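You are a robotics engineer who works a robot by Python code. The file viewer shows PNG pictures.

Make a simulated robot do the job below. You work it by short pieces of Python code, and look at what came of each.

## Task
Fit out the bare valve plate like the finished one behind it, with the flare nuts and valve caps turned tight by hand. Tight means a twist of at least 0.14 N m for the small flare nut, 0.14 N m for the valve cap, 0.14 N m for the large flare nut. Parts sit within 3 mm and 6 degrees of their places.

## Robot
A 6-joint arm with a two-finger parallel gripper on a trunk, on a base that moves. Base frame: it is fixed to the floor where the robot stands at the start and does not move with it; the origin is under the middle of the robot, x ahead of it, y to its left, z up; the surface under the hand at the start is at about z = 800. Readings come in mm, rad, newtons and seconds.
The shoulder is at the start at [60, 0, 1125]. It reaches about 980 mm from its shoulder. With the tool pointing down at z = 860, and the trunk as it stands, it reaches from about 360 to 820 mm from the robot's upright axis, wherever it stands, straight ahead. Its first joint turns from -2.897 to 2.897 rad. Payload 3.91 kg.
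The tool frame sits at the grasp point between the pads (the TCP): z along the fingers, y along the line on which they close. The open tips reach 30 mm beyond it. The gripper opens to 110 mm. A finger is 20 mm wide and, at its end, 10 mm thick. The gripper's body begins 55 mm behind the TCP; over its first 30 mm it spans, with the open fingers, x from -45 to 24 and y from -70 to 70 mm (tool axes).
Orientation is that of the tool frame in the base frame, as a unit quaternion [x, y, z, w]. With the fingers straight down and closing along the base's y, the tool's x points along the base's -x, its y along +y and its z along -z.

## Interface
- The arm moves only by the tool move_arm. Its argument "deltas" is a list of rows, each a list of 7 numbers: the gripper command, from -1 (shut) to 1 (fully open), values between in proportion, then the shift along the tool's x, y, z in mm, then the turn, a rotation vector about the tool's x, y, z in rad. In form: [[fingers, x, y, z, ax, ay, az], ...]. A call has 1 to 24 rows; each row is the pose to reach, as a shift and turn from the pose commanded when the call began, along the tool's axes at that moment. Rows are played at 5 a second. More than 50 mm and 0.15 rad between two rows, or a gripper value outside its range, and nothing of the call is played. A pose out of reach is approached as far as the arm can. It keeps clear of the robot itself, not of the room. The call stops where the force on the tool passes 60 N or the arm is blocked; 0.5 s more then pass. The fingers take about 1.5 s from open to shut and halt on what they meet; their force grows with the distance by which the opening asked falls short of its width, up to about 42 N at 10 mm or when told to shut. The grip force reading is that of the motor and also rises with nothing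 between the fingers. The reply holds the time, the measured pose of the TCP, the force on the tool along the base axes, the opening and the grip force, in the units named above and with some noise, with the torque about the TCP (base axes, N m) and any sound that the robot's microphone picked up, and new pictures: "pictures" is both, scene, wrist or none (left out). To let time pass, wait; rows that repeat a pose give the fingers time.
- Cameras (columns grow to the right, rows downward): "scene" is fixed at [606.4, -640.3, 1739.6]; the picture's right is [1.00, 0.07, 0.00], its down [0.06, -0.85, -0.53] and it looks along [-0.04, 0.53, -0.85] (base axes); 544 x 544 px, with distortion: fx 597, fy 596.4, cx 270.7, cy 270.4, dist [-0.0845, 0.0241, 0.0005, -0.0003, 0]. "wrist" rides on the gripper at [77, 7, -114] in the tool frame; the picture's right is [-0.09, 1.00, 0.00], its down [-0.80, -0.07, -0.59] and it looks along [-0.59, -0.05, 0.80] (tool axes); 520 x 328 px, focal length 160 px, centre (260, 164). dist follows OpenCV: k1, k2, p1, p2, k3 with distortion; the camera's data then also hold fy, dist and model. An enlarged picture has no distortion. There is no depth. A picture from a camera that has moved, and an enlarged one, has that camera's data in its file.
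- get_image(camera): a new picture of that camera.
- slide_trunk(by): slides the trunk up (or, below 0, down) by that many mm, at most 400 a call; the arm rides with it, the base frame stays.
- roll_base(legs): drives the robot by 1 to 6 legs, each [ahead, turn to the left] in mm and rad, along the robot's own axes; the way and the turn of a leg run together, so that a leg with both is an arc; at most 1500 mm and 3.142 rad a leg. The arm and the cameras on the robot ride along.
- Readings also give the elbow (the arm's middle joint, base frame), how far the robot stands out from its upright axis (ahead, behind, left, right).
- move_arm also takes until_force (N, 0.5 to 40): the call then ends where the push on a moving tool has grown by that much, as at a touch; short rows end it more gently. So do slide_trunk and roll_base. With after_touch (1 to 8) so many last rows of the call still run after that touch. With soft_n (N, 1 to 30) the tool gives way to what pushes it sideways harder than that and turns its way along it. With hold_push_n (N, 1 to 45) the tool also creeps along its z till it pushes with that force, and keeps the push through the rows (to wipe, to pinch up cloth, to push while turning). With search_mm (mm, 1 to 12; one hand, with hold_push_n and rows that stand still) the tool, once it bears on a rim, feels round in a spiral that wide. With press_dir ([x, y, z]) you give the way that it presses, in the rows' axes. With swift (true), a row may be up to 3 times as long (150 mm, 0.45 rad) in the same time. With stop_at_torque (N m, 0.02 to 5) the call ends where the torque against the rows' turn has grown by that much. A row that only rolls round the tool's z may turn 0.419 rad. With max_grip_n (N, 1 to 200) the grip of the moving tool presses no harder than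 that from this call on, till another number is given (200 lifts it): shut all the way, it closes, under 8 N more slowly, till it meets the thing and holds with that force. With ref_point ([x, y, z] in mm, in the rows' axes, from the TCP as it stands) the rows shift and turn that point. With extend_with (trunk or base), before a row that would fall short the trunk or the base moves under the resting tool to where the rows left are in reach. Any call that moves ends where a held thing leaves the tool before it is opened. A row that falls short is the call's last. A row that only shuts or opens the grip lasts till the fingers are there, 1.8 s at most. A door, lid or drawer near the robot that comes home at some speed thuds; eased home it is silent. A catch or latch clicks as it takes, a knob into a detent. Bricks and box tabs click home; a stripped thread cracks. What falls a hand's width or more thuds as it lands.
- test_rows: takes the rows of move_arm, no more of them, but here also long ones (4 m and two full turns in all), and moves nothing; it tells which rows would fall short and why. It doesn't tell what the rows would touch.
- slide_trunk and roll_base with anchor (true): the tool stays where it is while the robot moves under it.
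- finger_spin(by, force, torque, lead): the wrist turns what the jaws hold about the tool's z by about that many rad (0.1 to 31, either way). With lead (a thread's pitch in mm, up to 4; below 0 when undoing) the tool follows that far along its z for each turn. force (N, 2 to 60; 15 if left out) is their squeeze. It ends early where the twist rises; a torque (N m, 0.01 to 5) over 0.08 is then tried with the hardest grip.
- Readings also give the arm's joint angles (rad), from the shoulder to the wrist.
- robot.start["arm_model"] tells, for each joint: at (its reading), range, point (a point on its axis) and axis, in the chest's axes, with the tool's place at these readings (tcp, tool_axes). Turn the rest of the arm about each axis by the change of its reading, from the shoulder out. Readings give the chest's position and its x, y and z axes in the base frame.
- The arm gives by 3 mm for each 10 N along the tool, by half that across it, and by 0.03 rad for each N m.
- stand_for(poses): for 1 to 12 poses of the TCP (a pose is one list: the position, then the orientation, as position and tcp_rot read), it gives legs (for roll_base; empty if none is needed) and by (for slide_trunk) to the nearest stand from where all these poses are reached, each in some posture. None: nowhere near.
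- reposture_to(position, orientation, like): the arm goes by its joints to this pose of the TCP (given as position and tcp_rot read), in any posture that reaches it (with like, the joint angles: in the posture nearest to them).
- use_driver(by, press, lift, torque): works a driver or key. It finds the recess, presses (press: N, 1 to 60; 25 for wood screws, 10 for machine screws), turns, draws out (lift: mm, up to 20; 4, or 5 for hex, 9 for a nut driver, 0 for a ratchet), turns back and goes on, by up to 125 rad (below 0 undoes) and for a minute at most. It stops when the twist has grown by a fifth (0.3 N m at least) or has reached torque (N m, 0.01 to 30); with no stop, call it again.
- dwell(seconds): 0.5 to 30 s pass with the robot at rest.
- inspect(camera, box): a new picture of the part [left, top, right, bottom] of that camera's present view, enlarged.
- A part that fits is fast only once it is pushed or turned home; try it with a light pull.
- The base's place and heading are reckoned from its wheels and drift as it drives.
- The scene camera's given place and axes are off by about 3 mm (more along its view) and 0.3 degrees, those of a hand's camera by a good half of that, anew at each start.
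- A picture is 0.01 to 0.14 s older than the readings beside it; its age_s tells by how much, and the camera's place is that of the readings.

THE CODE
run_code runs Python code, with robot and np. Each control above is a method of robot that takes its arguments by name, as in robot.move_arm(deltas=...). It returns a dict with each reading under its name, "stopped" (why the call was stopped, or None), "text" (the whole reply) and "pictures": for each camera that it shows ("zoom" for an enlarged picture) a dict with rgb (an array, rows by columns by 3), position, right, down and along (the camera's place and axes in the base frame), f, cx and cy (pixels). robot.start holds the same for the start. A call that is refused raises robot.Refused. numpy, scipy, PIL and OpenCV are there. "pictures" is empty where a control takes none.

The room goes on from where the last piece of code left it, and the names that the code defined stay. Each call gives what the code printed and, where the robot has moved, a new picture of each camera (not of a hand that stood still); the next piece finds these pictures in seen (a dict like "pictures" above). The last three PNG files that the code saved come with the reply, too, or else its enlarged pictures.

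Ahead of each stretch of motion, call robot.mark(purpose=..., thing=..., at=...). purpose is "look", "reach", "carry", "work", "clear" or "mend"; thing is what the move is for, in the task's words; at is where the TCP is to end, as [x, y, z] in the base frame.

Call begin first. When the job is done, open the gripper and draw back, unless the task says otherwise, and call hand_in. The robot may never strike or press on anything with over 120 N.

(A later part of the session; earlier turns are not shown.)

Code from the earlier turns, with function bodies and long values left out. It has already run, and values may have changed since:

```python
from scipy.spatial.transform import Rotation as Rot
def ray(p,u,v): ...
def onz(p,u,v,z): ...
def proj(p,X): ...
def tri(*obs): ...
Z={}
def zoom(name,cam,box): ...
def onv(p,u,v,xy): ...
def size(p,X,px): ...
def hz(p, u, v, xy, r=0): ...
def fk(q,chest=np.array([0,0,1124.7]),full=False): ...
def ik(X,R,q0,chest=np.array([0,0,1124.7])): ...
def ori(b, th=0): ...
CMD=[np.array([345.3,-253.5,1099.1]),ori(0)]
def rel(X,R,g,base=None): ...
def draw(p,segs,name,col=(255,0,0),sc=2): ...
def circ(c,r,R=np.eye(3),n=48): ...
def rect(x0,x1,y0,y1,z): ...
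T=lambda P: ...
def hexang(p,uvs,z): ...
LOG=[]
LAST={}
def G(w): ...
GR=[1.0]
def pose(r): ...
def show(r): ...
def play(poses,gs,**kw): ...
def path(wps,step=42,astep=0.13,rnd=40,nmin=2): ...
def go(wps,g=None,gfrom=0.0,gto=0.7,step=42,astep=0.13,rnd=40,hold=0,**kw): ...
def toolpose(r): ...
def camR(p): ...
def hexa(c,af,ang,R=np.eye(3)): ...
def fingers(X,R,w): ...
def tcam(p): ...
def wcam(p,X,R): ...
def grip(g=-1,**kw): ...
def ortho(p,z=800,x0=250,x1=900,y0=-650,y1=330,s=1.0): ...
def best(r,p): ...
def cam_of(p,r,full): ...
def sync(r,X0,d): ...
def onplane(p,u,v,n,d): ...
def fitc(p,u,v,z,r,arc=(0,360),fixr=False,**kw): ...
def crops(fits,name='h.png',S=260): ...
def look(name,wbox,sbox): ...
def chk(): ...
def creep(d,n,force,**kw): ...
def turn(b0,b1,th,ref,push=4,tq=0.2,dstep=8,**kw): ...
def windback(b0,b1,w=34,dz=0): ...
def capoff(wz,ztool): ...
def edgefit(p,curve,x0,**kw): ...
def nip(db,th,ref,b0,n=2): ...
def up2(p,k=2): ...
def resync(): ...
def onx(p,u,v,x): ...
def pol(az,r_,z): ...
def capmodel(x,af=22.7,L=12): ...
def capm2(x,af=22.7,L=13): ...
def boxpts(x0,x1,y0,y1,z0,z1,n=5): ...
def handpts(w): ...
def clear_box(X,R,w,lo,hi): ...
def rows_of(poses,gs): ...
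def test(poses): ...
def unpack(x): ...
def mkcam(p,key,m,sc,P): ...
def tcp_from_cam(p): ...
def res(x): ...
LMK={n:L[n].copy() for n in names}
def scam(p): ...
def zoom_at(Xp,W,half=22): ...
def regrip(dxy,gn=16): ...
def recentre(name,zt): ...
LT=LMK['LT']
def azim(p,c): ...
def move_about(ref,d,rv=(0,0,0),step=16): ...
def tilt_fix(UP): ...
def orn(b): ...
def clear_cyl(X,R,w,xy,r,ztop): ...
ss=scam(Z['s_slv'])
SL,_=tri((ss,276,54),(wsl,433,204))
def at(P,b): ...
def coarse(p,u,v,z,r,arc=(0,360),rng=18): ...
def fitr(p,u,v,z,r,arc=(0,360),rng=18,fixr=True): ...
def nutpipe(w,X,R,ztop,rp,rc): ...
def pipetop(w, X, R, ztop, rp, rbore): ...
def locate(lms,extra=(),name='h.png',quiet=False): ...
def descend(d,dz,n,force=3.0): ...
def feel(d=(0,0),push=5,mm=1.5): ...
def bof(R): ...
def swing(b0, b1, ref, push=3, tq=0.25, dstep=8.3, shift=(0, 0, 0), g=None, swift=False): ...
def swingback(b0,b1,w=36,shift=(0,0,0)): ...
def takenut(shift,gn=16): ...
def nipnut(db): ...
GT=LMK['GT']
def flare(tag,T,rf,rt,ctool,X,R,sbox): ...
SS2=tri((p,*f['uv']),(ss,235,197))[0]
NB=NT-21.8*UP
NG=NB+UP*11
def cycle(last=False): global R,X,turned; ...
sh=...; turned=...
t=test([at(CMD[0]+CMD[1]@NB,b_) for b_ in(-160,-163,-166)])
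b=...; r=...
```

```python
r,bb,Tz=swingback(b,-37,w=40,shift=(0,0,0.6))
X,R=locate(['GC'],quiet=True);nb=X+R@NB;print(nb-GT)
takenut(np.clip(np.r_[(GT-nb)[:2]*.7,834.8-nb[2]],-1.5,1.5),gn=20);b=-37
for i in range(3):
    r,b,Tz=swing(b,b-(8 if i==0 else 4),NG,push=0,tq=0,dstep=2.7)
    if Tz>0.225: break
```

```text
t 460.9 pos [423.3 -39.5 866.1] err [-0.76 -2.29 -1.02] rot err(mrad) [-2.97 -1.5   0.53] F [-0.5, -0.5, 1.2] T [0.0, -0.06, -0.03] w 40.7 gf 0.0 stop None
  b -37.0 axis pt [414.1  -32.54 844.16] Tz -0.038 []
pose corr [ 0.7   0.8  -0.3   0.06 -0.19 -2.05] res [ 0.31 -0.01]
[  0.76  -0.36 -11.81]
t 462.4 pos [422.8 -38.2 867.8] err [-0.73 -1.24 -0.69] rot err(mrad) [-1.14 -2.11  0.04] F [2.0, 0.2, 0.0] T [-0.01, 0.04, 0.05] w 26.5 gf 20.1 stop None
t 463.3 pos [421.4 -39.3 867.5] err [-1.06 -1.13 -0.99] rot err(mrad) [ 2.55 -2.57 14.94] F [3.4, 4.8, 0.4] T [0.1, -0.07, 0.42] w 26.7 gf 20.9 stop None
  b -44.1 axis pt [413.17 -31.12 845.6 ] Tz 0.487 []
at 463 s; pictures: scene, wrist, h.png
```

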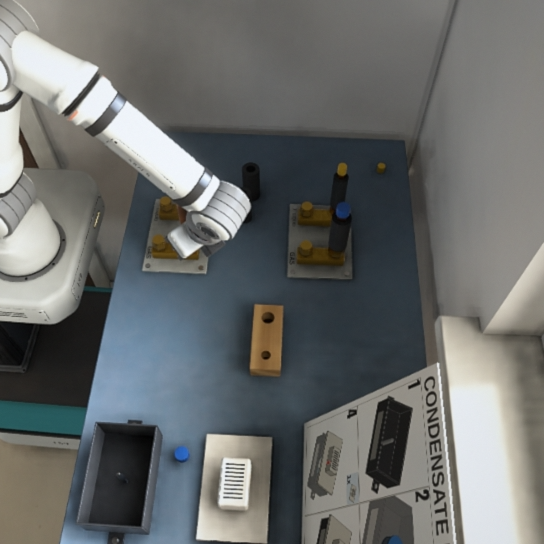

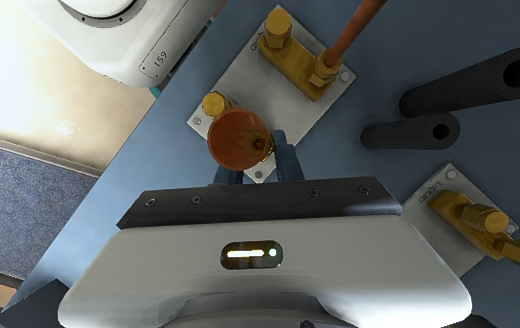

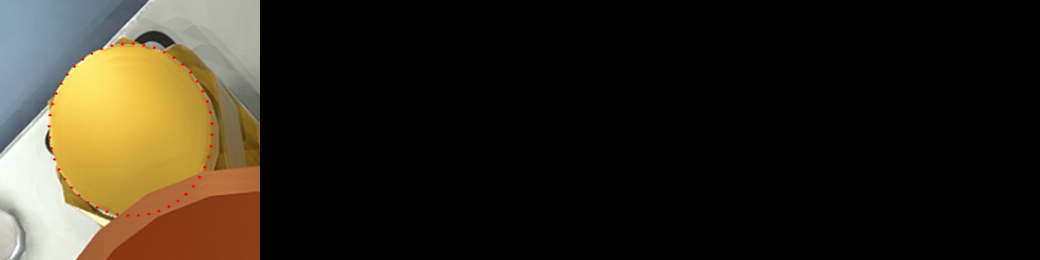

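```python
print(LAST['r']['text'])
robot.mark(purpose='clear',thing='large flare nut',at=[450,-70,950])
r=play([(CMD[0].copy(),CMD[1])],[G(42)]);show(r)
keys=set()
for r_ in LOG: keys|={k for k in r_ if not k.startswith('stopped')}
print(keys)
W=resync();X,R=CMD[0].copy(),CMD[1];Wc=wcam(W,X,R)
for nm,c,rr,uv in(('small',SS2,13.5,(235,197)),('large',SL,16.8,(276,54))):
    p=wcam(zoom_at(c,Wc,40),X,R);f=fitr(p,*proj(p,c)[0],876,rr,rng=25);print(nm,f['c'],tri((p,*f['uv']),(ss,*uv)))
```

```text
time_s: 463.3
position: [421.4, -39.3, 867.5]
tcp_rot: [0.363, 0.895, 0.097, -0.24]
wrist_force: [3.4, 4.8, 0.4]
ft_torque: [0.1, -0.07, 0.42]
grip_width: 26.7
grip_force: 20.9
joint angles: [0.25, 0.304, 0.0, 2.033, 0.265, 1.276, 0.384]
elbow: [212.6, -37.5, 1276.4]
joints allow a turn about the tool's z of: [2.618, -3.316]
trunk travel left (down, up): [-330.0, 280.0]
robot x, y, heading: [0.0, 1.5, 0.002]
stands out: [557.0, 260.0, 263.0, 263.0]
chest position: [0.9, 0.2, 904.7]
chest axes: [[1.0, 0.0001, -0.0004], [-0.0001, 1.0, -0.0003], [0.0004, 0.0003, 1.0]]
t 464.4 pos [421.5 -39.2 867.2] err [-0.96 -1.03 -1.29] rot err(mrad) [ 2.55 -2.57 14.94] F [-0.1, -0.6, -0.2] T [0.0, 0.02, -0.02] w 42.7 gf 0.1 stop None
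{'chest position', 'time_s', "joints allow a turn about the tool's z of", 'chest axes', 'wrist_force', 'grip_force', 'pictures', 'trunk travel left (down, up)', 'the tool went since the first touch', 'robot x, y, heading', 'tcp_rot', 'stands out', 'ft_torque', 'mean force', 'elbow', 'joint angles', 'grip_width', 'position', 'text'}
small [507.6  66.9 876. ] (array([507.27,  66.3 , 876.24]), [0.34, 0.34])
large [514.64 126.63 876.  ] (array([514.71, 126.1 , 875.75]), [0.55, 0.55])
at 464 s; pictures: scene, wrist, 661_zoom.png, 662_zoom.png
```

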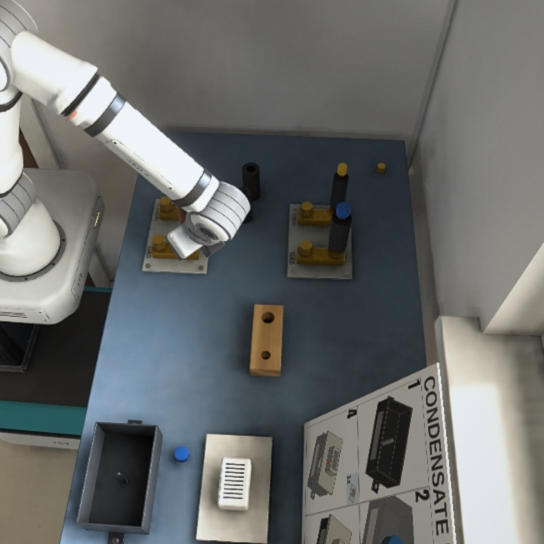

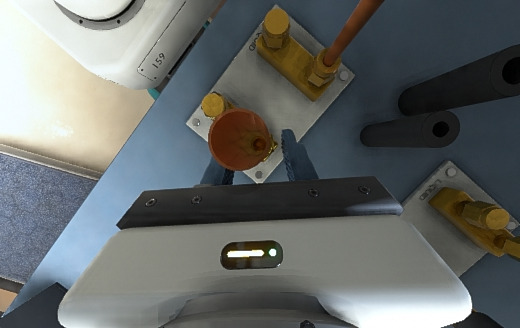

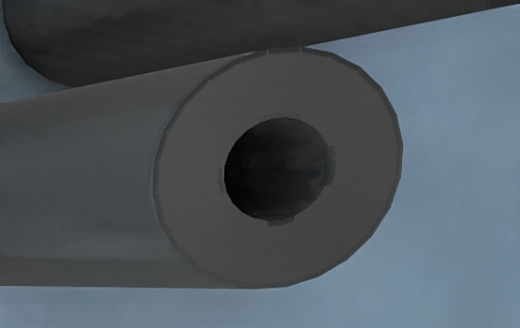

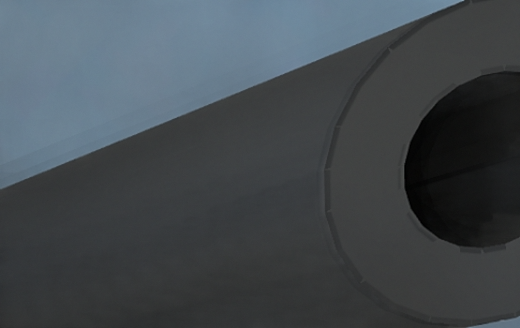

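```python
SS=np.array([507.1,66.4,876.0]);SL=np.array([514.7,126.1,875.8])
X0,R0=CMD[0].copy(),CMD[1]
wps=[(X0-R0[:,2]*80,R0),((500,0,965),ori(-15,8)),((SS[0],SS[1]-3,950),ori(0)),((SS[0],SS[1],922),ori(0))]
ps=path(wps,30,0.13,25);ps=ps[:-1]+[(ps[-1][0]+[0,0,2],ori(0)),ps[-1]]
OBST=[(GT[:2],8,962),(LT[:2],5,962),(SS[:2],14,877),(SL[:2],17,877),([684,-26],17,964),([682,64],14,964)]
print(len(ps),[round(min(clear_cyl(a,b,42,*c) for c in OBST)) for a,b in ps])
robot.mark(purpose='reach',thing='small foam sleeve',at=[507,66,880])
r=play(ps,[G(42)]*len(ps));show(r)
X,R,w,s=look('83',[222,108,302,158],None)
f=fitr(w,*proj(w,SS)[0],876,13.5,rng=25);f2=fitr(w,*f['uv'],876,5.7,rng=5,fixr=False);print(f['c'],f2['c'],f2['r']);crops([f,f2])
```

```text
13 [13, 15, 20, 21, 24, 31, 43, 54, 51, 44, 26, 18, 17]
t 467.3 pos [509.8  62.7 921.5] err [ 2.7 -3.7 -0.5] rot err(mrad) [ -2.   6. -18.] F [-0.6, -0.9, 0.8] T [-0.04, -0.02, -0.02] w 42.7 gf 0.0 stop None
best [509.29  62.36 922.41] read [509.8  62.7 921.5] cam [508.78  62.01 923.32] cmd [507.1  66.4 922. ]
[506.82  63.92 876.  ] [506.87  63.9  876.  ] 5.7427771384902755
at 467 s; pictures: scene, wrist, h.png
```

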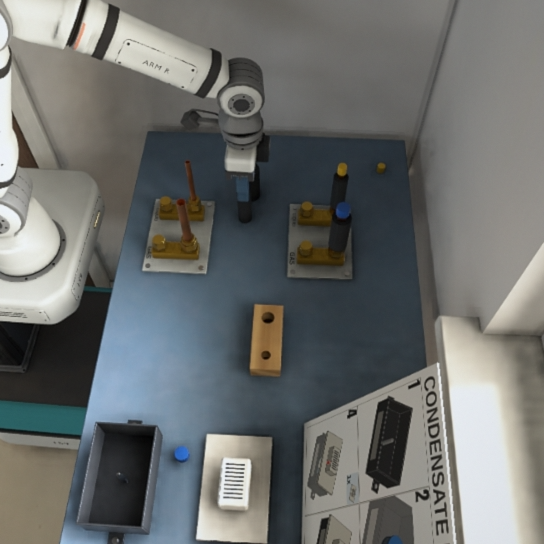

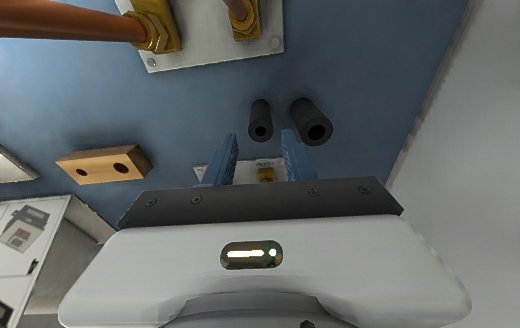

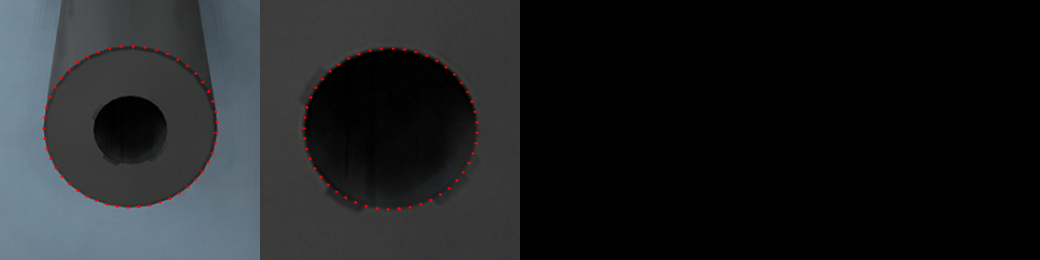

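```python
CMD[0],CMD[1]=X.copy(),Rot.from_rotvec([-0.002,0.005,-0.016]).as_matrix()@ori(0)
tg=np.array([f['c'][0],f['c'][1],879.])
ps=[(CMD[0]+(tg-CMD[0])*[k,k,kz],ori(0)) for k,kz in((.6,.18),(1,.48),(1,.78),(1,.94),(1,1))]
r=play(ps,[G(39)]*5);show(r)
X,R,w,s=look('84',[222,135,302,185],None)
t=tcam(Z['w84']);f=fitr(t,*proj(t,[0,0,X[2]-876])[0],X[2]-876,5.75,rng=30);print('sleeve top in tool',f['c'])
d=R@(f['c']*[1,1,0]);X_=CMD[0]+np.clip(d*.8,-2.5,2.5)
r=play([(X_,ori(0))]*3,[GR[0],-1,-1],max_grip_n=10);show(r)
X,R,w,s=look('85',[222,135,302,185],None)
t=tcam(Z['w85']);f=fitr(t,*proj(t,[0,0,X[2]-876])[0],X[2]-876,5.75,rng=30);ST=f['c'];print('sleeve top in tool',ST);crops([f]);UPs=R.T@[0,0,1.]
```

```text
t 468.7 pos [508.   66.6 877.7] err [ 1.18  2.68 -1.3 ] rot err(mrad) [ 0. -4. -4.] F [-0.9, 0.3, -0.2] T [0.04, 0.04, -0.01] w 39.5 gf 0.1 stop None
best [507.56  66.94 877.86] read [508.   66.6 877.7] cam [507.12  67.27 878.01] cmd [506.82  63.92 879.  ]
sleeve top in tool [-0.78 -1.89  1.86]
t 470.5 pos [507.2  65.8 878.2] err [-0.25  3.39 -0.8 ] rot err(mrad) [ 0. -4. -4.] F [-0.2, 0.7, 0.7] T [0.01, 0.01, 0.0] w 25.5 gf 11.9 stop None
best [507.31  65.87 878.85] read [507.2  65.8 878.2] cam [507.43  65.94 879.51] cmd [507.45  62.41 879.  ]
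sleeve top in tool [-0.53 -0.08  2.85]
at 471 s; pictures: scene, wrist, h.png
```

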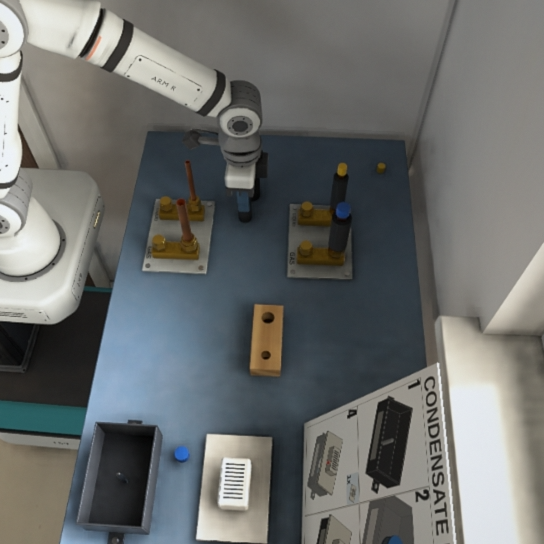

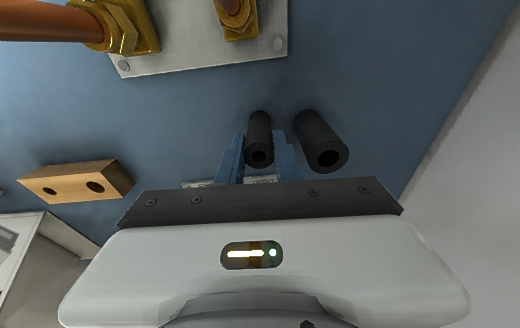

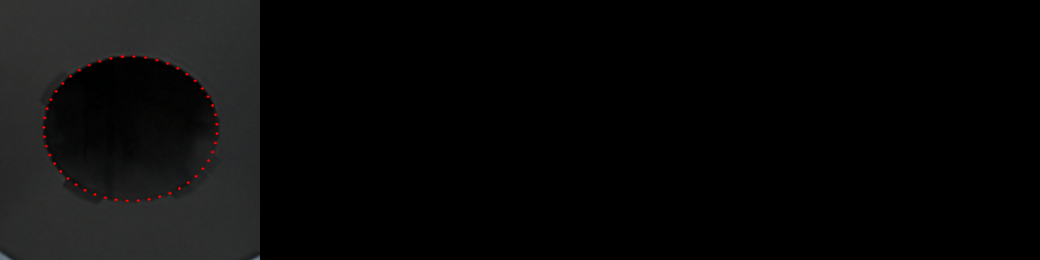

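```python
SB=ST-UPs*75.5;CMD[0]=(CMD[0]+2*X)/3
robot.mark(purpose='carry',thing='small foam sleeve',at=[411.5,58.5,936])
LP=np.array([411.3,58.4,961.])
tg=LP+[0,0,28]-ori(0)@SB
ps=path([(CMD[0]+[0,0,60],ori(0)),((480,63,1050),ori(0)),(tg+[12,1,14],ori(0)),(tg+[0,0,2],ori(0))],30,0.13,30)+[(tg,ori(0))]
print([ (round(a[0]),round(a[2]-78)) for a,b in ps])
r=play(ps,[-1]*len(ps));show(r)
X,R,w,s=look('86',[225,88,295,132],[160,115,220,175])
```

```text
[(507, 818), (507, 846), (503, 875), (497, 902), (490, 930), (482, 957), (464, 979), (440, 994), (418, 998), (411, 991), (411, 989)]
t 473.1 pos [ 412.    58.5 1066.4] err [ 0.93  0.04 -0.95] rot err(mrad) [ 0.  0. -4.] F [-0.1, -0.6, 0.1] T [0.01, -0.05, -0.03] w 25.5 gf 11.6 stop None
best [ 412.     58.59 1067.07] read [ 412.    58.5 1066.4] cam [ 412.01   58.68 1067.74] cmd [ 411.07   58.46 1067.35]
at 473 s; pictures: scene, wrist, 677_zoom.png, 678_zoom.png
```

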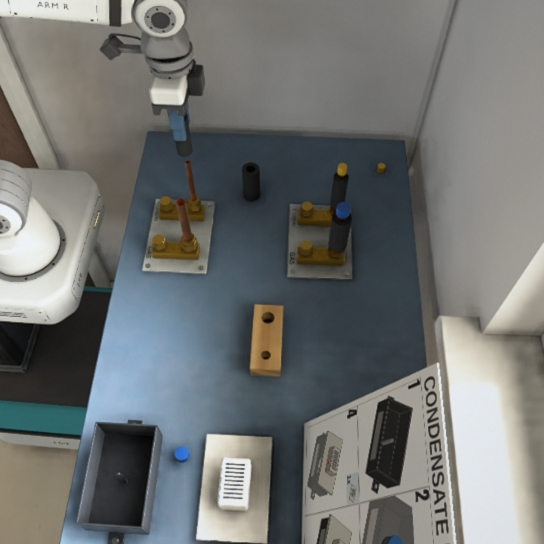

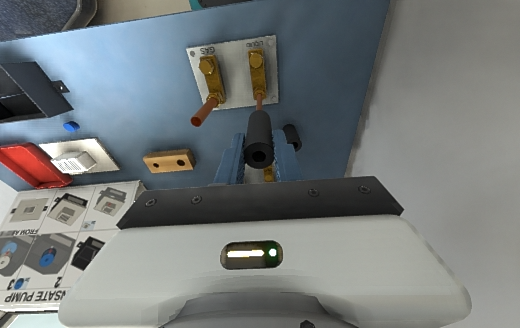

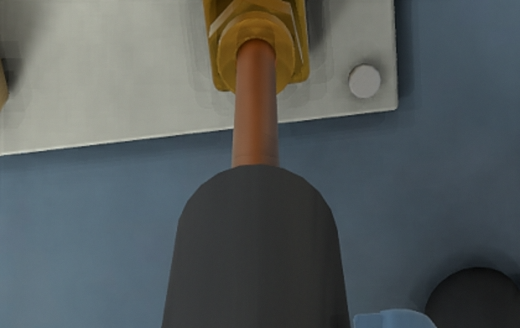

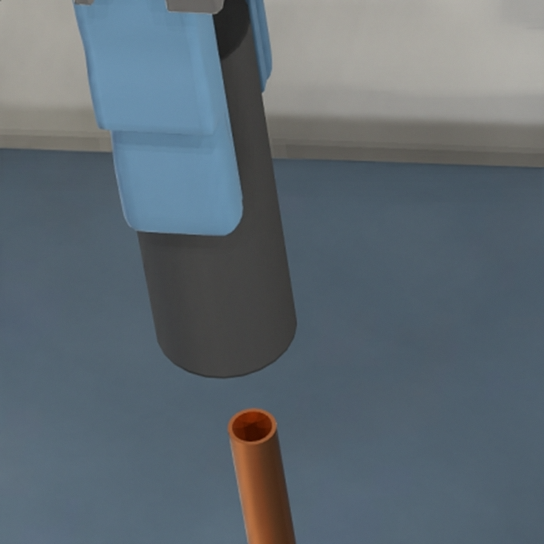

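```python
sb=X+R@SB; st=X+R@ST
print(sb,st)
s=scam(Z['s86'])
im1=draw(s,[circ(sb,13.7),circ(st,13.7),circ(LP,4.76),circ(LP-[0,0,30],4.76)],'a.png')
im2=draw(w,[circ(sb,13.7),circ(st,13.7),circ(LP,4.76),circ(LP-[0,0,30],4.76),circ(LP-[0,0,60],4.76),circ(LP-[0,0,90],4.76)],'b.png')
print(Z['s86']['rgb'].shape,w['rgb'].shape)
```

```text
[412.39  58.67 988.72] [ 412.54   58.51 1064.22]
(544, 544, 3) (328, 520, 3)
at 473 s; pictures: a.png, b.png
```

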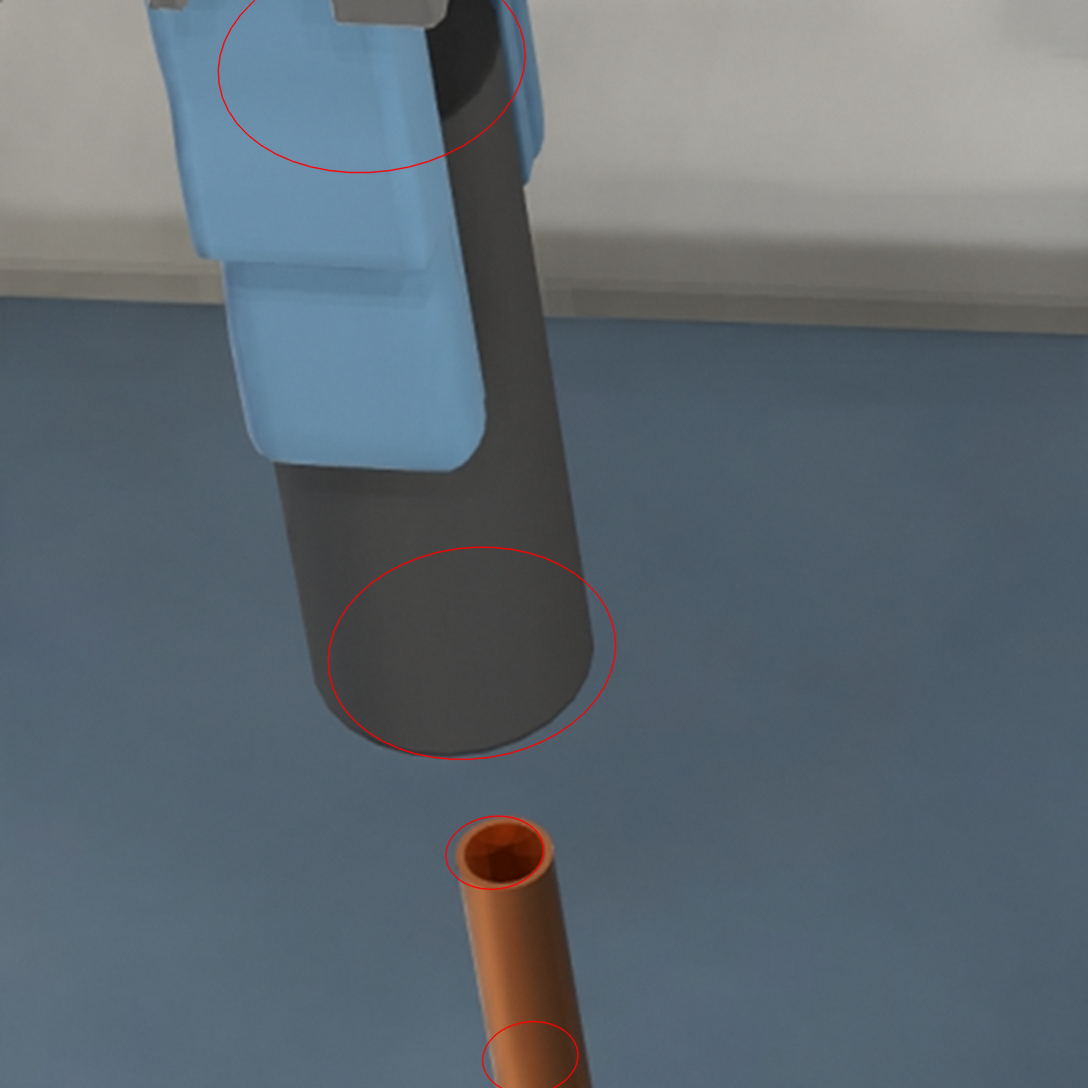

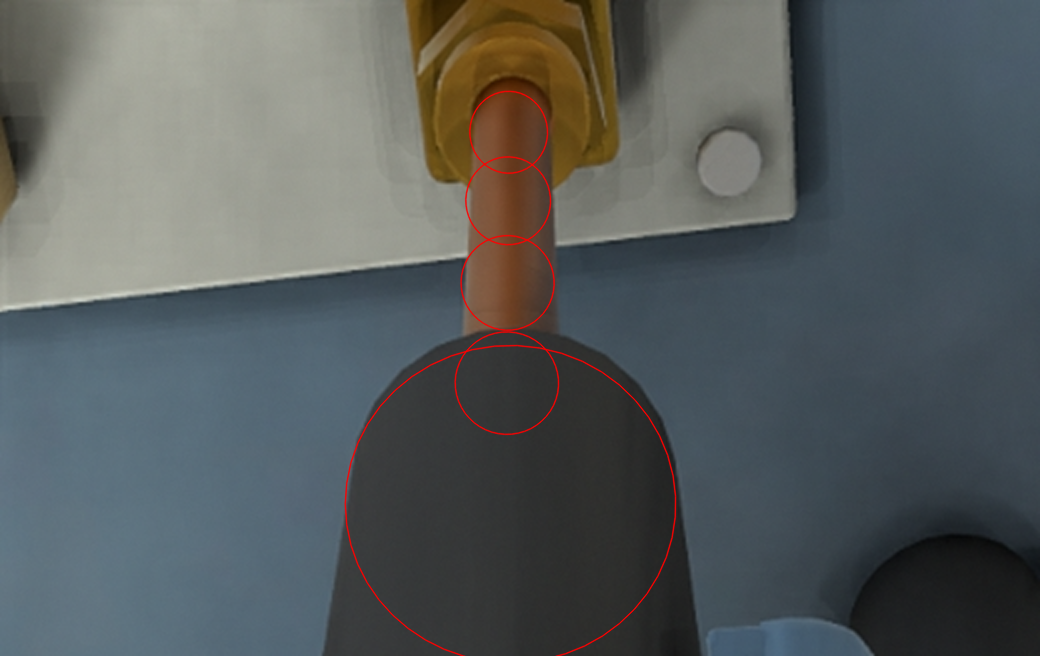

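```python
fp=fitc(s,253,427,961,4.76,fixr=True); fb=fitc(s,227,325,988.7,13.5,arc=(200,360),fixr=True)
print(fp['c'],fb['c'],fb['e'])
d=fp['c']-fb['c'];print(d)
r=go([(CMD[0]+[1.5,0,-24],CMD[1])],step=15)
X,R,w,s=look('87',[215,90,305,147],[162,135,222,195])
print(X+R@SB)
```

```text
[412.22  58.38 961.  ] [410.58  58.7  988.7 ] 0.22314863202368146
[  1.65  -0.32 -27.7 ]
t 474.1 pos [ 412.7   58.3 1043.6] err [ 0.13 -0.16  0.25] rot err(mrad) [ 0.  0. -4.] F [-0.4, 0.1, -0.4] T [-0.02, 0.01, 0.03] w 25.5 gf 12.8 stop None
best [ 412.97   58.89 1043.49] read [ 412.7   58.3 1043.6] cam [ 413.25   59.48 1043.38] cmd [ 412.57   58.46 1043.35]
[413.18  58.79 965.14]
at 474 s; pictures: scene, wrist, 682_zoom.png, 683_zoom.png
```

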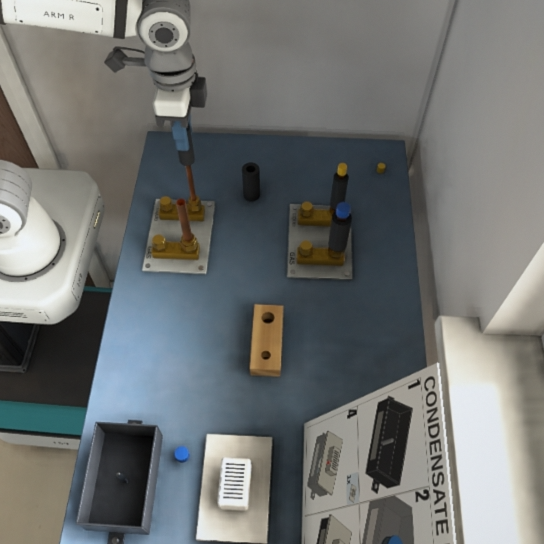

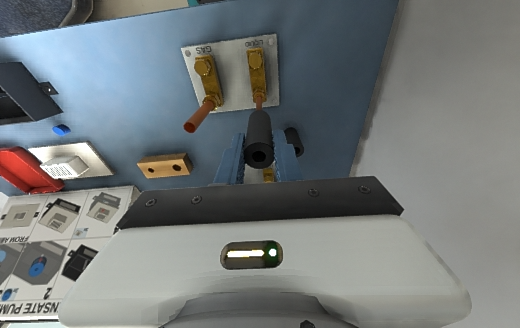

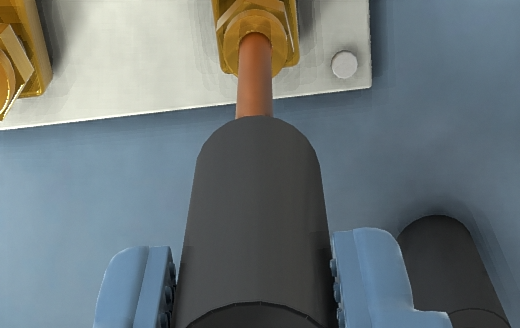

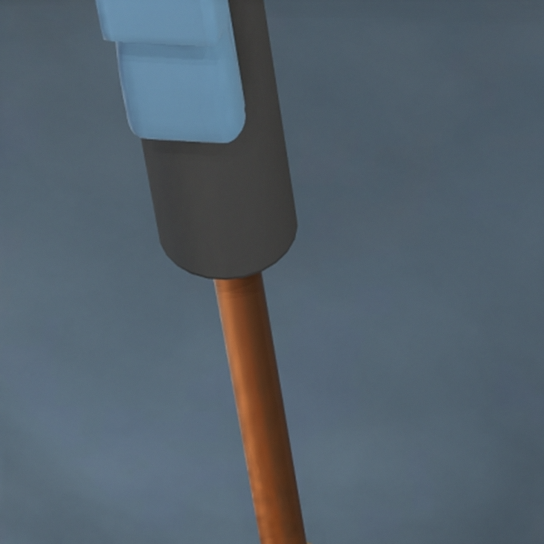

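```python
s=scam(Z['s87'])
uv=proj(s,[412,58.7,965])[0]
fb=fitc(s,*uv,965,13.5,arc=(200,360),fixr=True);print(fb['c'],fb['e'])
uv=proj(w,[412,58.7,965])[0]
fw=fitr(w,*uv,965,13.5,arc=(100,260));print(fw['c'],fw['e'])
im2=draw(w,[circ(fw['c'],13.5),circ(LP,4.76),circ(LP-[0,0,30],4.76),circ(LP-[0,0,60],4.76),circ(LP-[0,0,90],4.76)],'b.png')
im1=draw(s,[circ(fb['c'],13.5),circ(fp['c'],4.76),circ(fp['c']-[0,0,30],4.76)],'a.png')
```

```text
[411.65  59.63 965.  ] 0.14645180801978458
[411.73  59.16 965.  ] 0.18727086695276535
at 474 s; pictures: b.png, a.png
```

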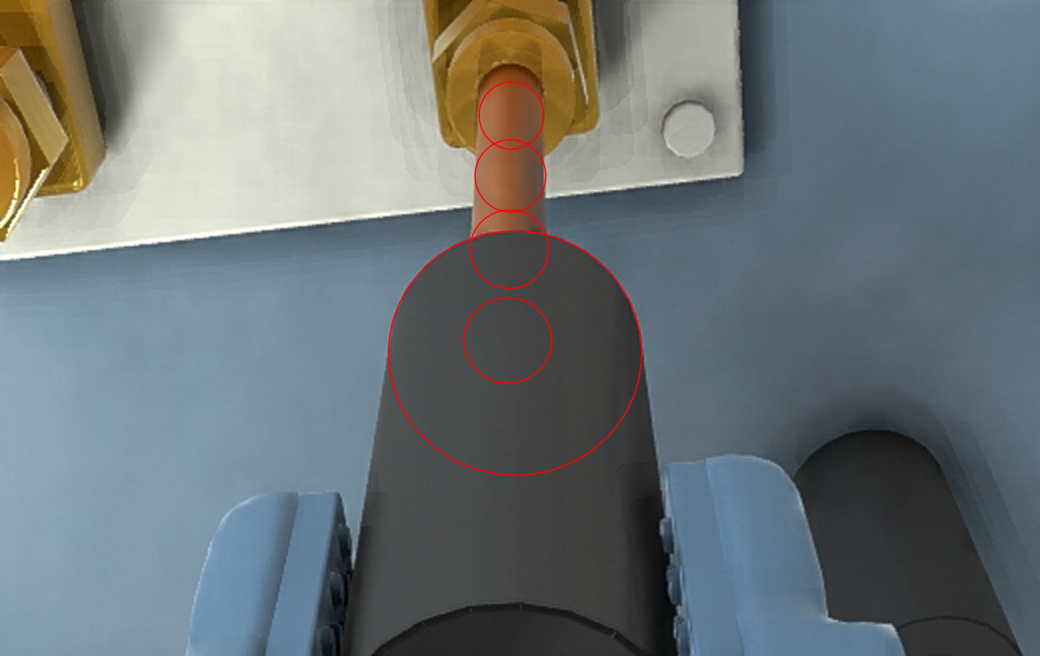

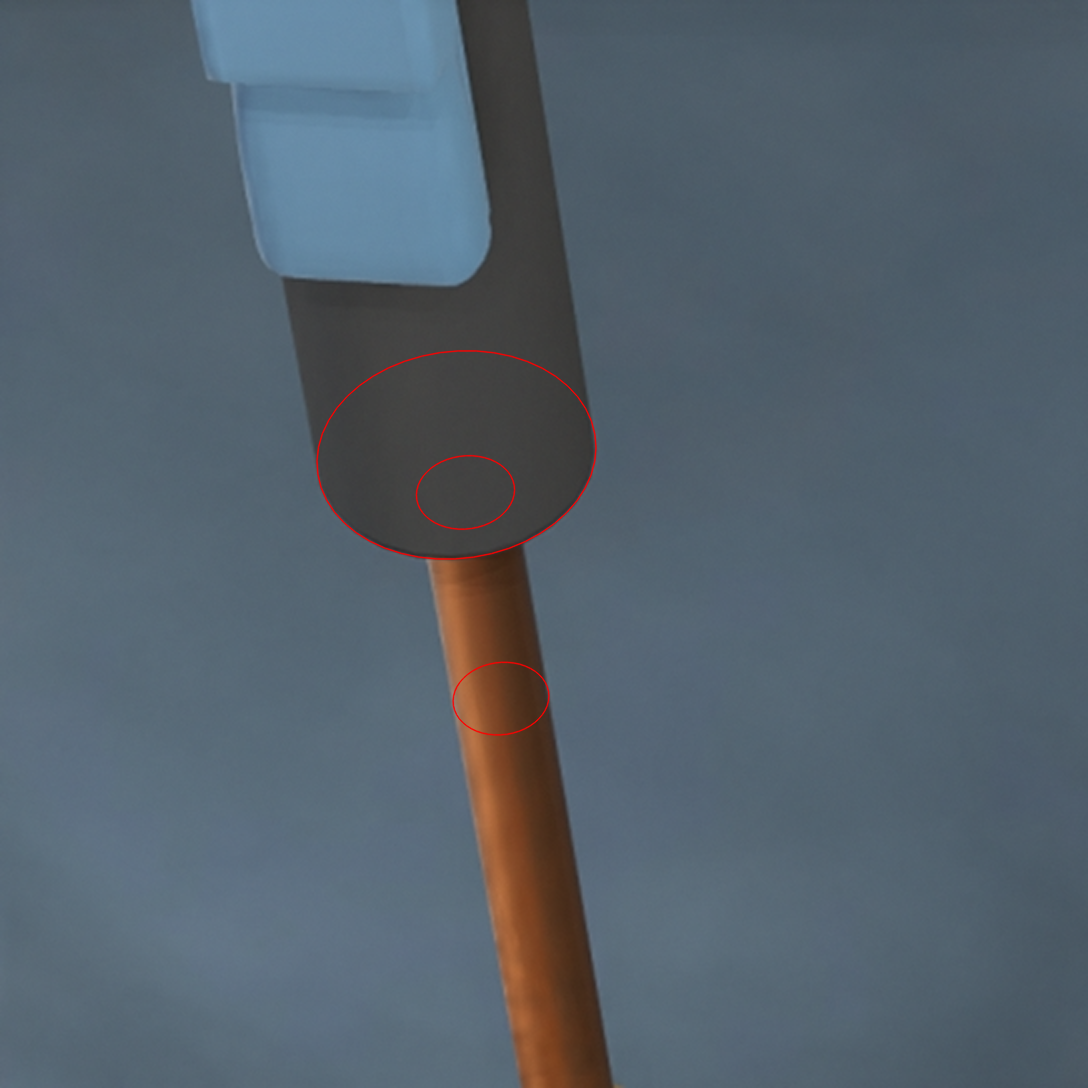

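```python
r=descend((0.5,-0.7),16,6,force=3.0)
print(r['text'][:600])
```

```text
t 475.6 pos [ 412.3   57.3 1027.6] err [-0.77 -0.46  0.25] rot err(mrad) [ 0.  0. -4.] F [0.0, 0.8, 1.2] T [0.01, 0.02, 0.05] w 25.5 gf 11.6 stop None
time_s: 475.6
position: [412.3, 57.3, 1027.6]
tcp_rot: [0.002, 1.0, 0.0, 0.0]
wrist_force: [0.0, 0.8, 1.2]
ft_torque: [0.01, 0.02, 0.05]
grip_width: 25.5
grip_force: 11.6
joint angles: [-0.162, -0.113, 0.0, 1.988, 0.0, 1.267, 0.166]
elbow: [50.5, -2.5, 1306.1]
joints allow a turn about the tool's z of: [2.793, -3.142]
trunk travel left (down, up): [-330.0, 280.0]
robot x, y, heading: [0.0, 1.5, 0.002]
stands out: [457.0, 260.0, 263.0, 263.0]
chest position: [0.5, -0.0, 904.7]
chest axes: [[1.0, 0.0001, 0.0001], [-0.0001, 1.0, 0.0], [-0.0001, 0.0, 1.0]]
at 476 s; pictures: scene, wrist
```

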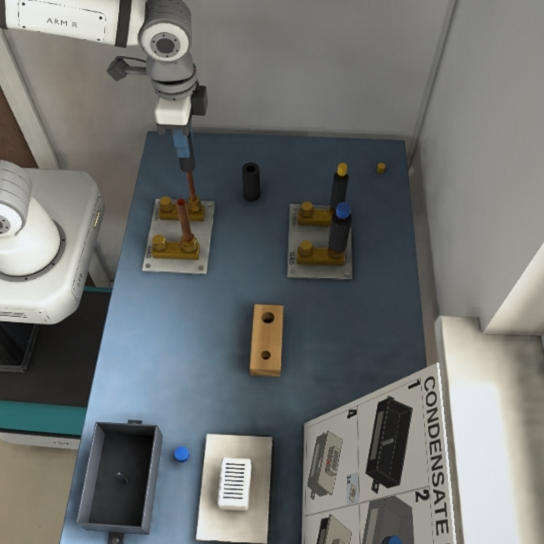

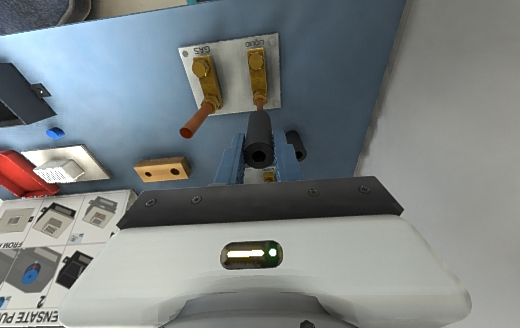

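```python
X0=CMD[0].copy();zs=list(np.arange(X0[2]-5,943,-5))+[940.5,938.5,936.5,935,933.5,932]
print(len(zs))
ps=[(np.array([X0[0]+0.2*min(1,(k+1)/10),X0[1]+1.0*min(1,(k+1)/10),z]),CMD[1]) for k,z in enumerate(zs)]
r=play(ps,[GR[0]]*len(ps),until_force=4.0)
if r['stopped']: sync(r,ps[-1][0],[0,0,-1])
show(r)
X,R,w,s=look('88',[215,90,305,147],[170,165,230,225])
```

```text
22
t 480.2 pos [413.6  58.1 937.2] err [ 0.33 -0.66  0.  ] rot err(mrad) [ 0.  0. -4.] F [1.0, 0.0, 0.6] T [0.0, -0.02, 0.0] w 25.5 gf 12.0 stop stopped in row 20: the force on the tool changed by as much as was asked; the commanded pose now lies on the row's line, as far along as the tool got
best [414.    58.64 937.78] read [413.6  58.1 937.2] cam [414.4   59.19 938.36] cmd [413.27  58.76 937.2 ]
at 480 s; pictures: scene, wrist, 689_zoom.png, 690_zoom.png
```

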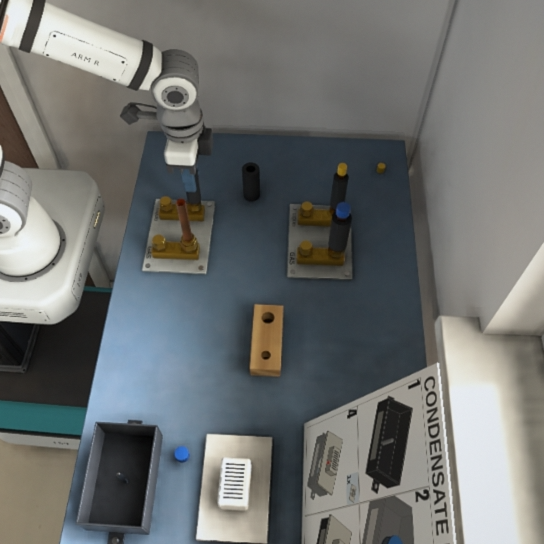

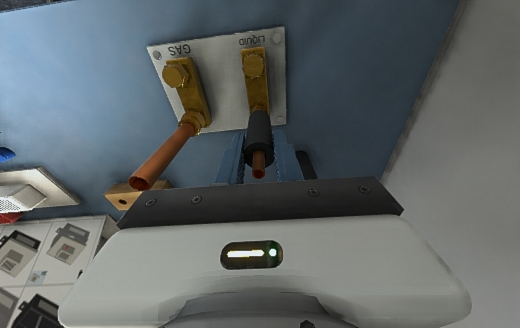

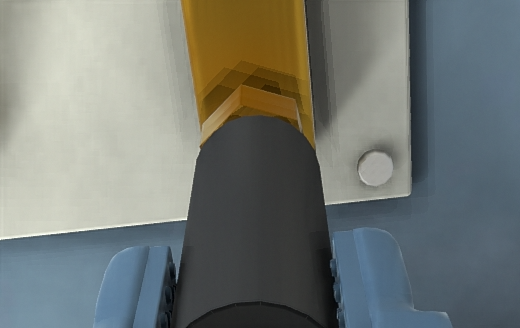

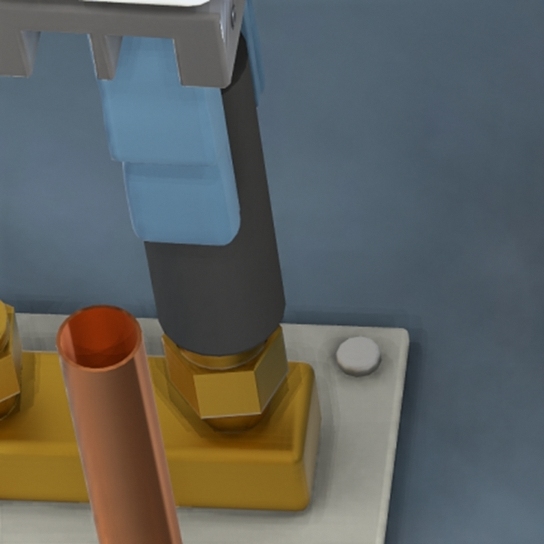

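```python
robot.mark(purpose='clear',thing='small foam sleeve',at=[455,60,945])
r=grip(G(52))
robot.mark(purpose='reach',thing='large foam sleeve',at=[514.7,126.1,878.5])
r=go([([462,59,946],ori(0)),([SL[0],SL[1],918],ori(0))],g=G(54),step=35,rnd=22)
X,R,w,s=look('89',[205,85,315,155],[220,140,280,200])
uv=proj(w,SL)[0]
f1=fitr(w,*uv,SL[2],16.8,fixr=False);f2=fitr(w,*uv,SL[2],9,fixr=False)
print(f1['c'],f1['r'],f1['e'],f2['c'],f2['r'],f2['e'])
crops([f1,f2])
```

```text
t 481.2 pos [411.5  59.3 936.9] err [-1.77  0.54 -0.3 ] rot err(mrad) [ 0.  0. -4.] F [0.0, 0.2, 0.0] T [-0.02, 0.0, 0.0] w 52.3 gf 0.0 stop None
t 483.0 pos [515.1 126.2 917. ] err [ 0.4  0.1 -1. ] rot err(mrad) [-4.  4. -4.] F [-0.6, 0.0, -0.5] T [0.01, 0.02, 0.01] w 54.9 gf 0.0 stop None
best [514.67 125.43 918.01] read [515.1 126.2 917. ] cam [514.23 124.66 919.01] cmd [514.7 126.1 918. ]
[515.86 123.12 875.8 ] 17.176837903704595 0.17588035132530522 [515.97 123.07 875.8 ] 9.021457866073504 0.13432263136948352
at 483 s; pictures: scene, wrist, h.png
```

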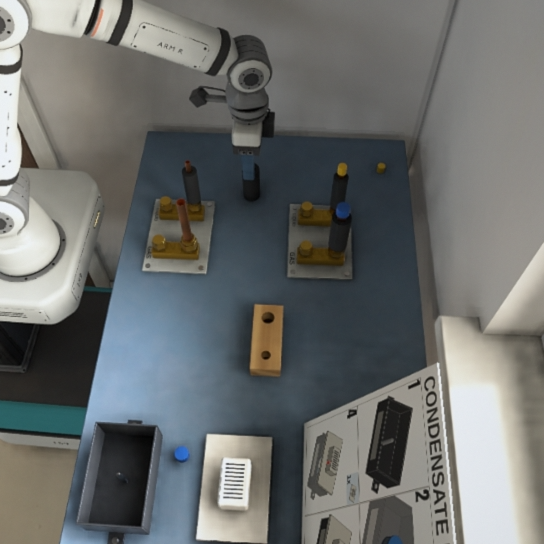

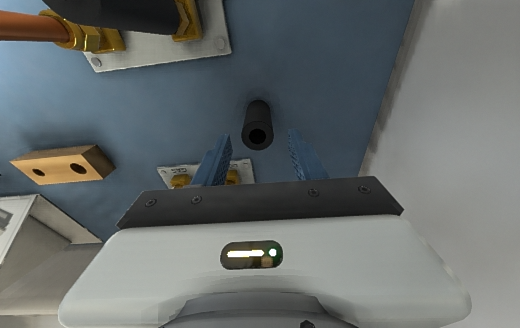

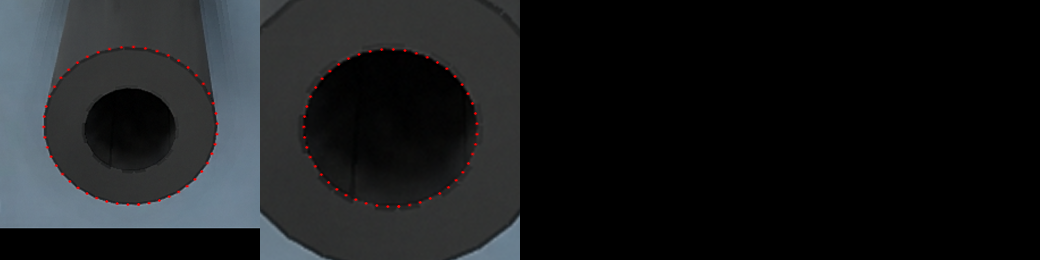

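```python
SL=np.array([515.9,123.1,875.8])
tg=CMD[0]+(SL-X);tg[2]=878.6
r=go([(tg,ori(0))],g=G(46),step=22,hold=1)
X,R,w,s=look('90',[205,100,315,190],None)
uv=proj(w,SL)[0]
f1=fitr(w,*uv,SL[2],17.1,fixr=False);f2=fitr(w,*uv,SL[2],9,fixr=False)
print(f1['c'],f1['r'],f1['e'],f2['c'],f2['r'],f2['e']);print(R.T@(f2['c']-X))
crops([f1,f2])
```

```text
t 484.0 pos [515.5 122.4 877.4] err [-0.43 -1.37 -1.2 ] rot err(mrad) [ 2.  2. -4.] F [0.3, 0.4, 0.1] T [0.02, 0.01, -0.01] w 45.7 gf 0.1 stop None
best [515.38 122.77 877.91] read [515.5 122.4 877.4] cam [515.27 123.14 878.41] cmd [515.93 123.77 878.6 ]
[515.45 124.24 875.8 ] 17.152950962817393 0.15560687605703205 [515.55 124.25 875.8 ] 9.022181196137062 0.17138630455772702
[-0.17  1.48  2.11]
at 484 s; pictures: scene, wrist, h.png
```

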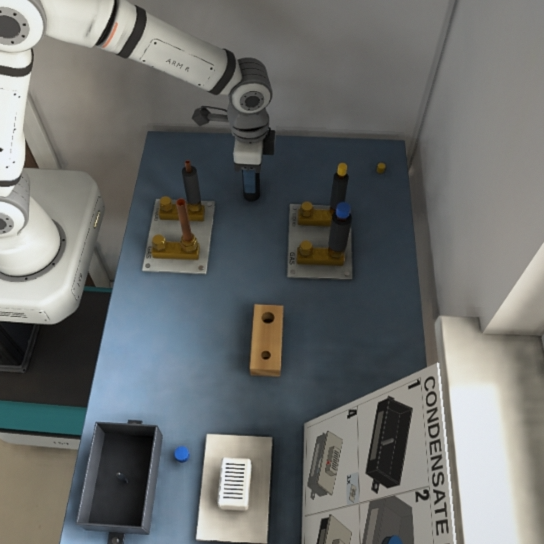

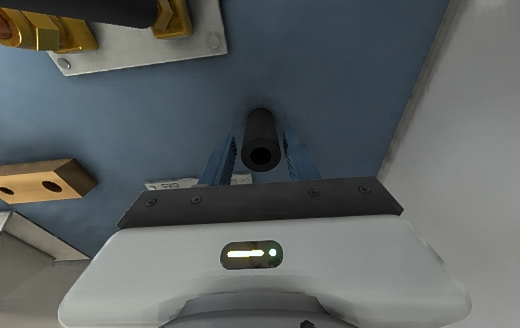

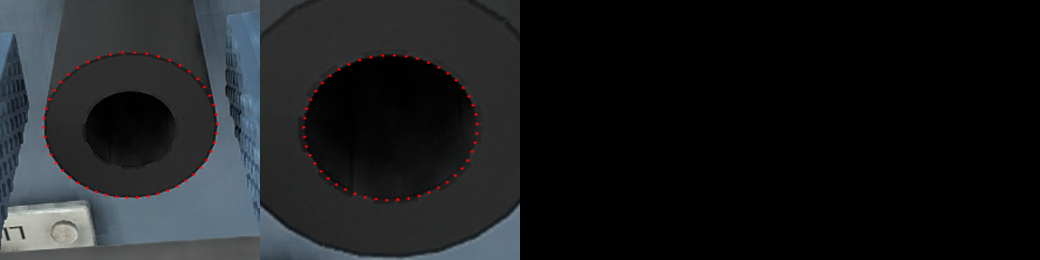

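```python
Xg=CMD[0]+[0,0.9,0]
r=play([(Xg,CMD[1])]*2,[GR[0],-1],max_grip_n=10);show(r)
if 28<r['grip_width']<36:
    robot.mark(purpose='carry',thing='large foam sleeve',at=[413.6,-31,936])
    r=go([(Xg+[0,0,60],ori(0)),([485,75,1055],ori(0)),([413.8,-31,1066],ori(0))],step=40,rnd=50,hold=1)
    X,R,w,s=look('91',[205,85,315,175],[150,145,210,205])
```

```text
t 485.5 pos [515.7 122.6 878.5] err [-0.23 -2.07 -0.1 ] rot err(mrad) [ 2.  2. -4.] F [-1.2, -0.2, 0.7] T [0.0, 0.01, -0.01] w 32.4 gf 6.5 stop None
t 487.7 pos [ 415.   -34.7 1064.2] err [ 1.2 -3.7 -1.8] rot err(mrad) [ 0.  0. -2.] F [0.3, -0.6, -1.7] T [0.02, 0.0, 0.01] w 32.4 gf 6.4 stop None
best [ 414.96  -34.54 1064.9 ] read [ 415.   -34.7 1064.2] cam [ 414.92  -34.37 1065.61] cmd [ 413.8  -31.  1066. ]
at 488 s; pictures: scene, wrist, 705_zoom.png, 706_zoom.png
```

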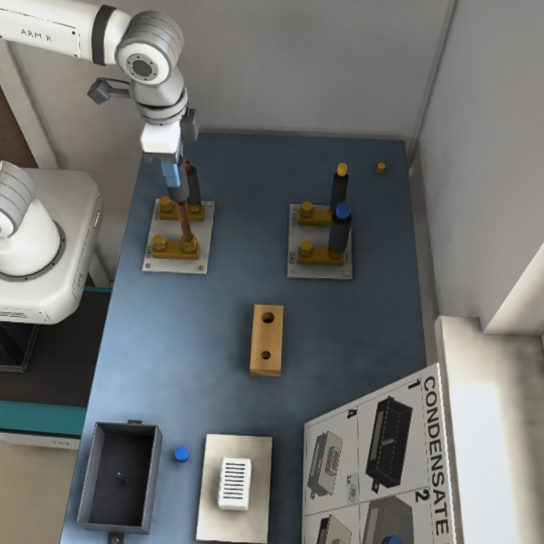

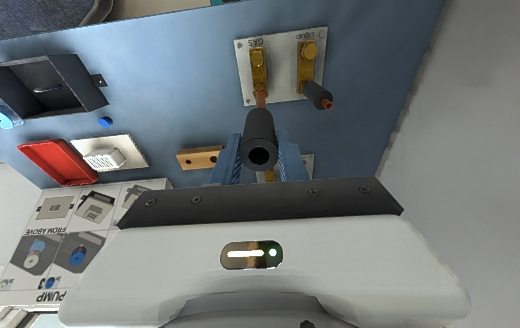

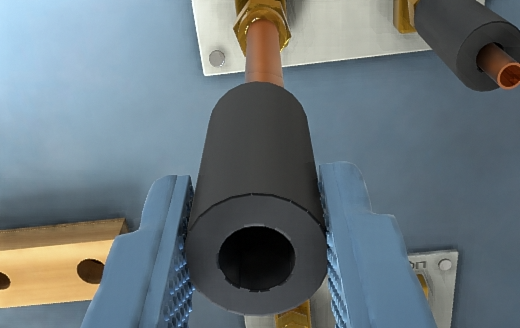

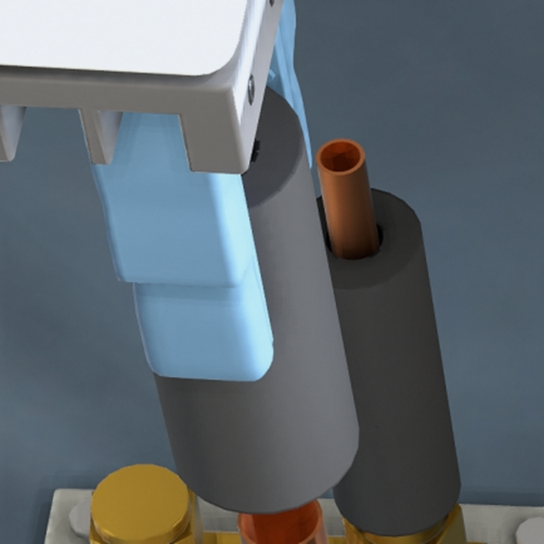

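```python
s=scam(zoom('s91','scene',[150,160,210,220]))
t=tcam(Z['w91'])
uv=proj(w,X+R@[0,0,2.5])[0]
ft=fitr(w,*uv,X[2]-2.6,9,fixr=False);print('top',ft['c'],ft['r'],ft['e'],R.T@(ft['c']-X))
zb=X[2]-78
uv=proj(w,X+R@[0,0,78])[0]
fw=fitr(w,*uv,zb,17.1,arc=(100,260));print('bot w',fw['c'],fw['e'],R.T@(fw['c']-X))
uv=proj(s,fw['c'])[0]
fb=fitr(s,*uv,zb,17.1,arc=(200,360));print('bot s',fb['c'],fb['e'])
GP=np.array([413.6,-31,961.]);uv=proj(s,GP)[0]
fp=fitr(s,*uv,961,7.9,arc=(170,380));print('pipe s',fp['c'],fp['e'])
im2=draw(w,[circ(fw['c'],17.1),circ(ft['c'],9)]+[circ(GP-[0,0,k],7.9) for k in (0,30,60,90)],'b.png')
im1=draw(s,[circ(fb['c'],17.1),circ(fp['c'],7.9),circ(fp['c']-[0,0,30],7.9)],'a.png')
```

```text
top [ 415.05  -34.63 1062.3 ] 9.043058102510237 0.19416467024613351 [-0.09 -0.09  2.6 ]
bot w [414.11 -34.13 986.9 ] 0.21270671498748844 [ 0.88  0.25 78.  ]
bot s [414.65 -33.66 986.9 ] 0.24303055410573826
pipe s [413.5  -30.24 961.  ] 0.37510338470171267
at 488 s; pictures: b.png, a.png
```

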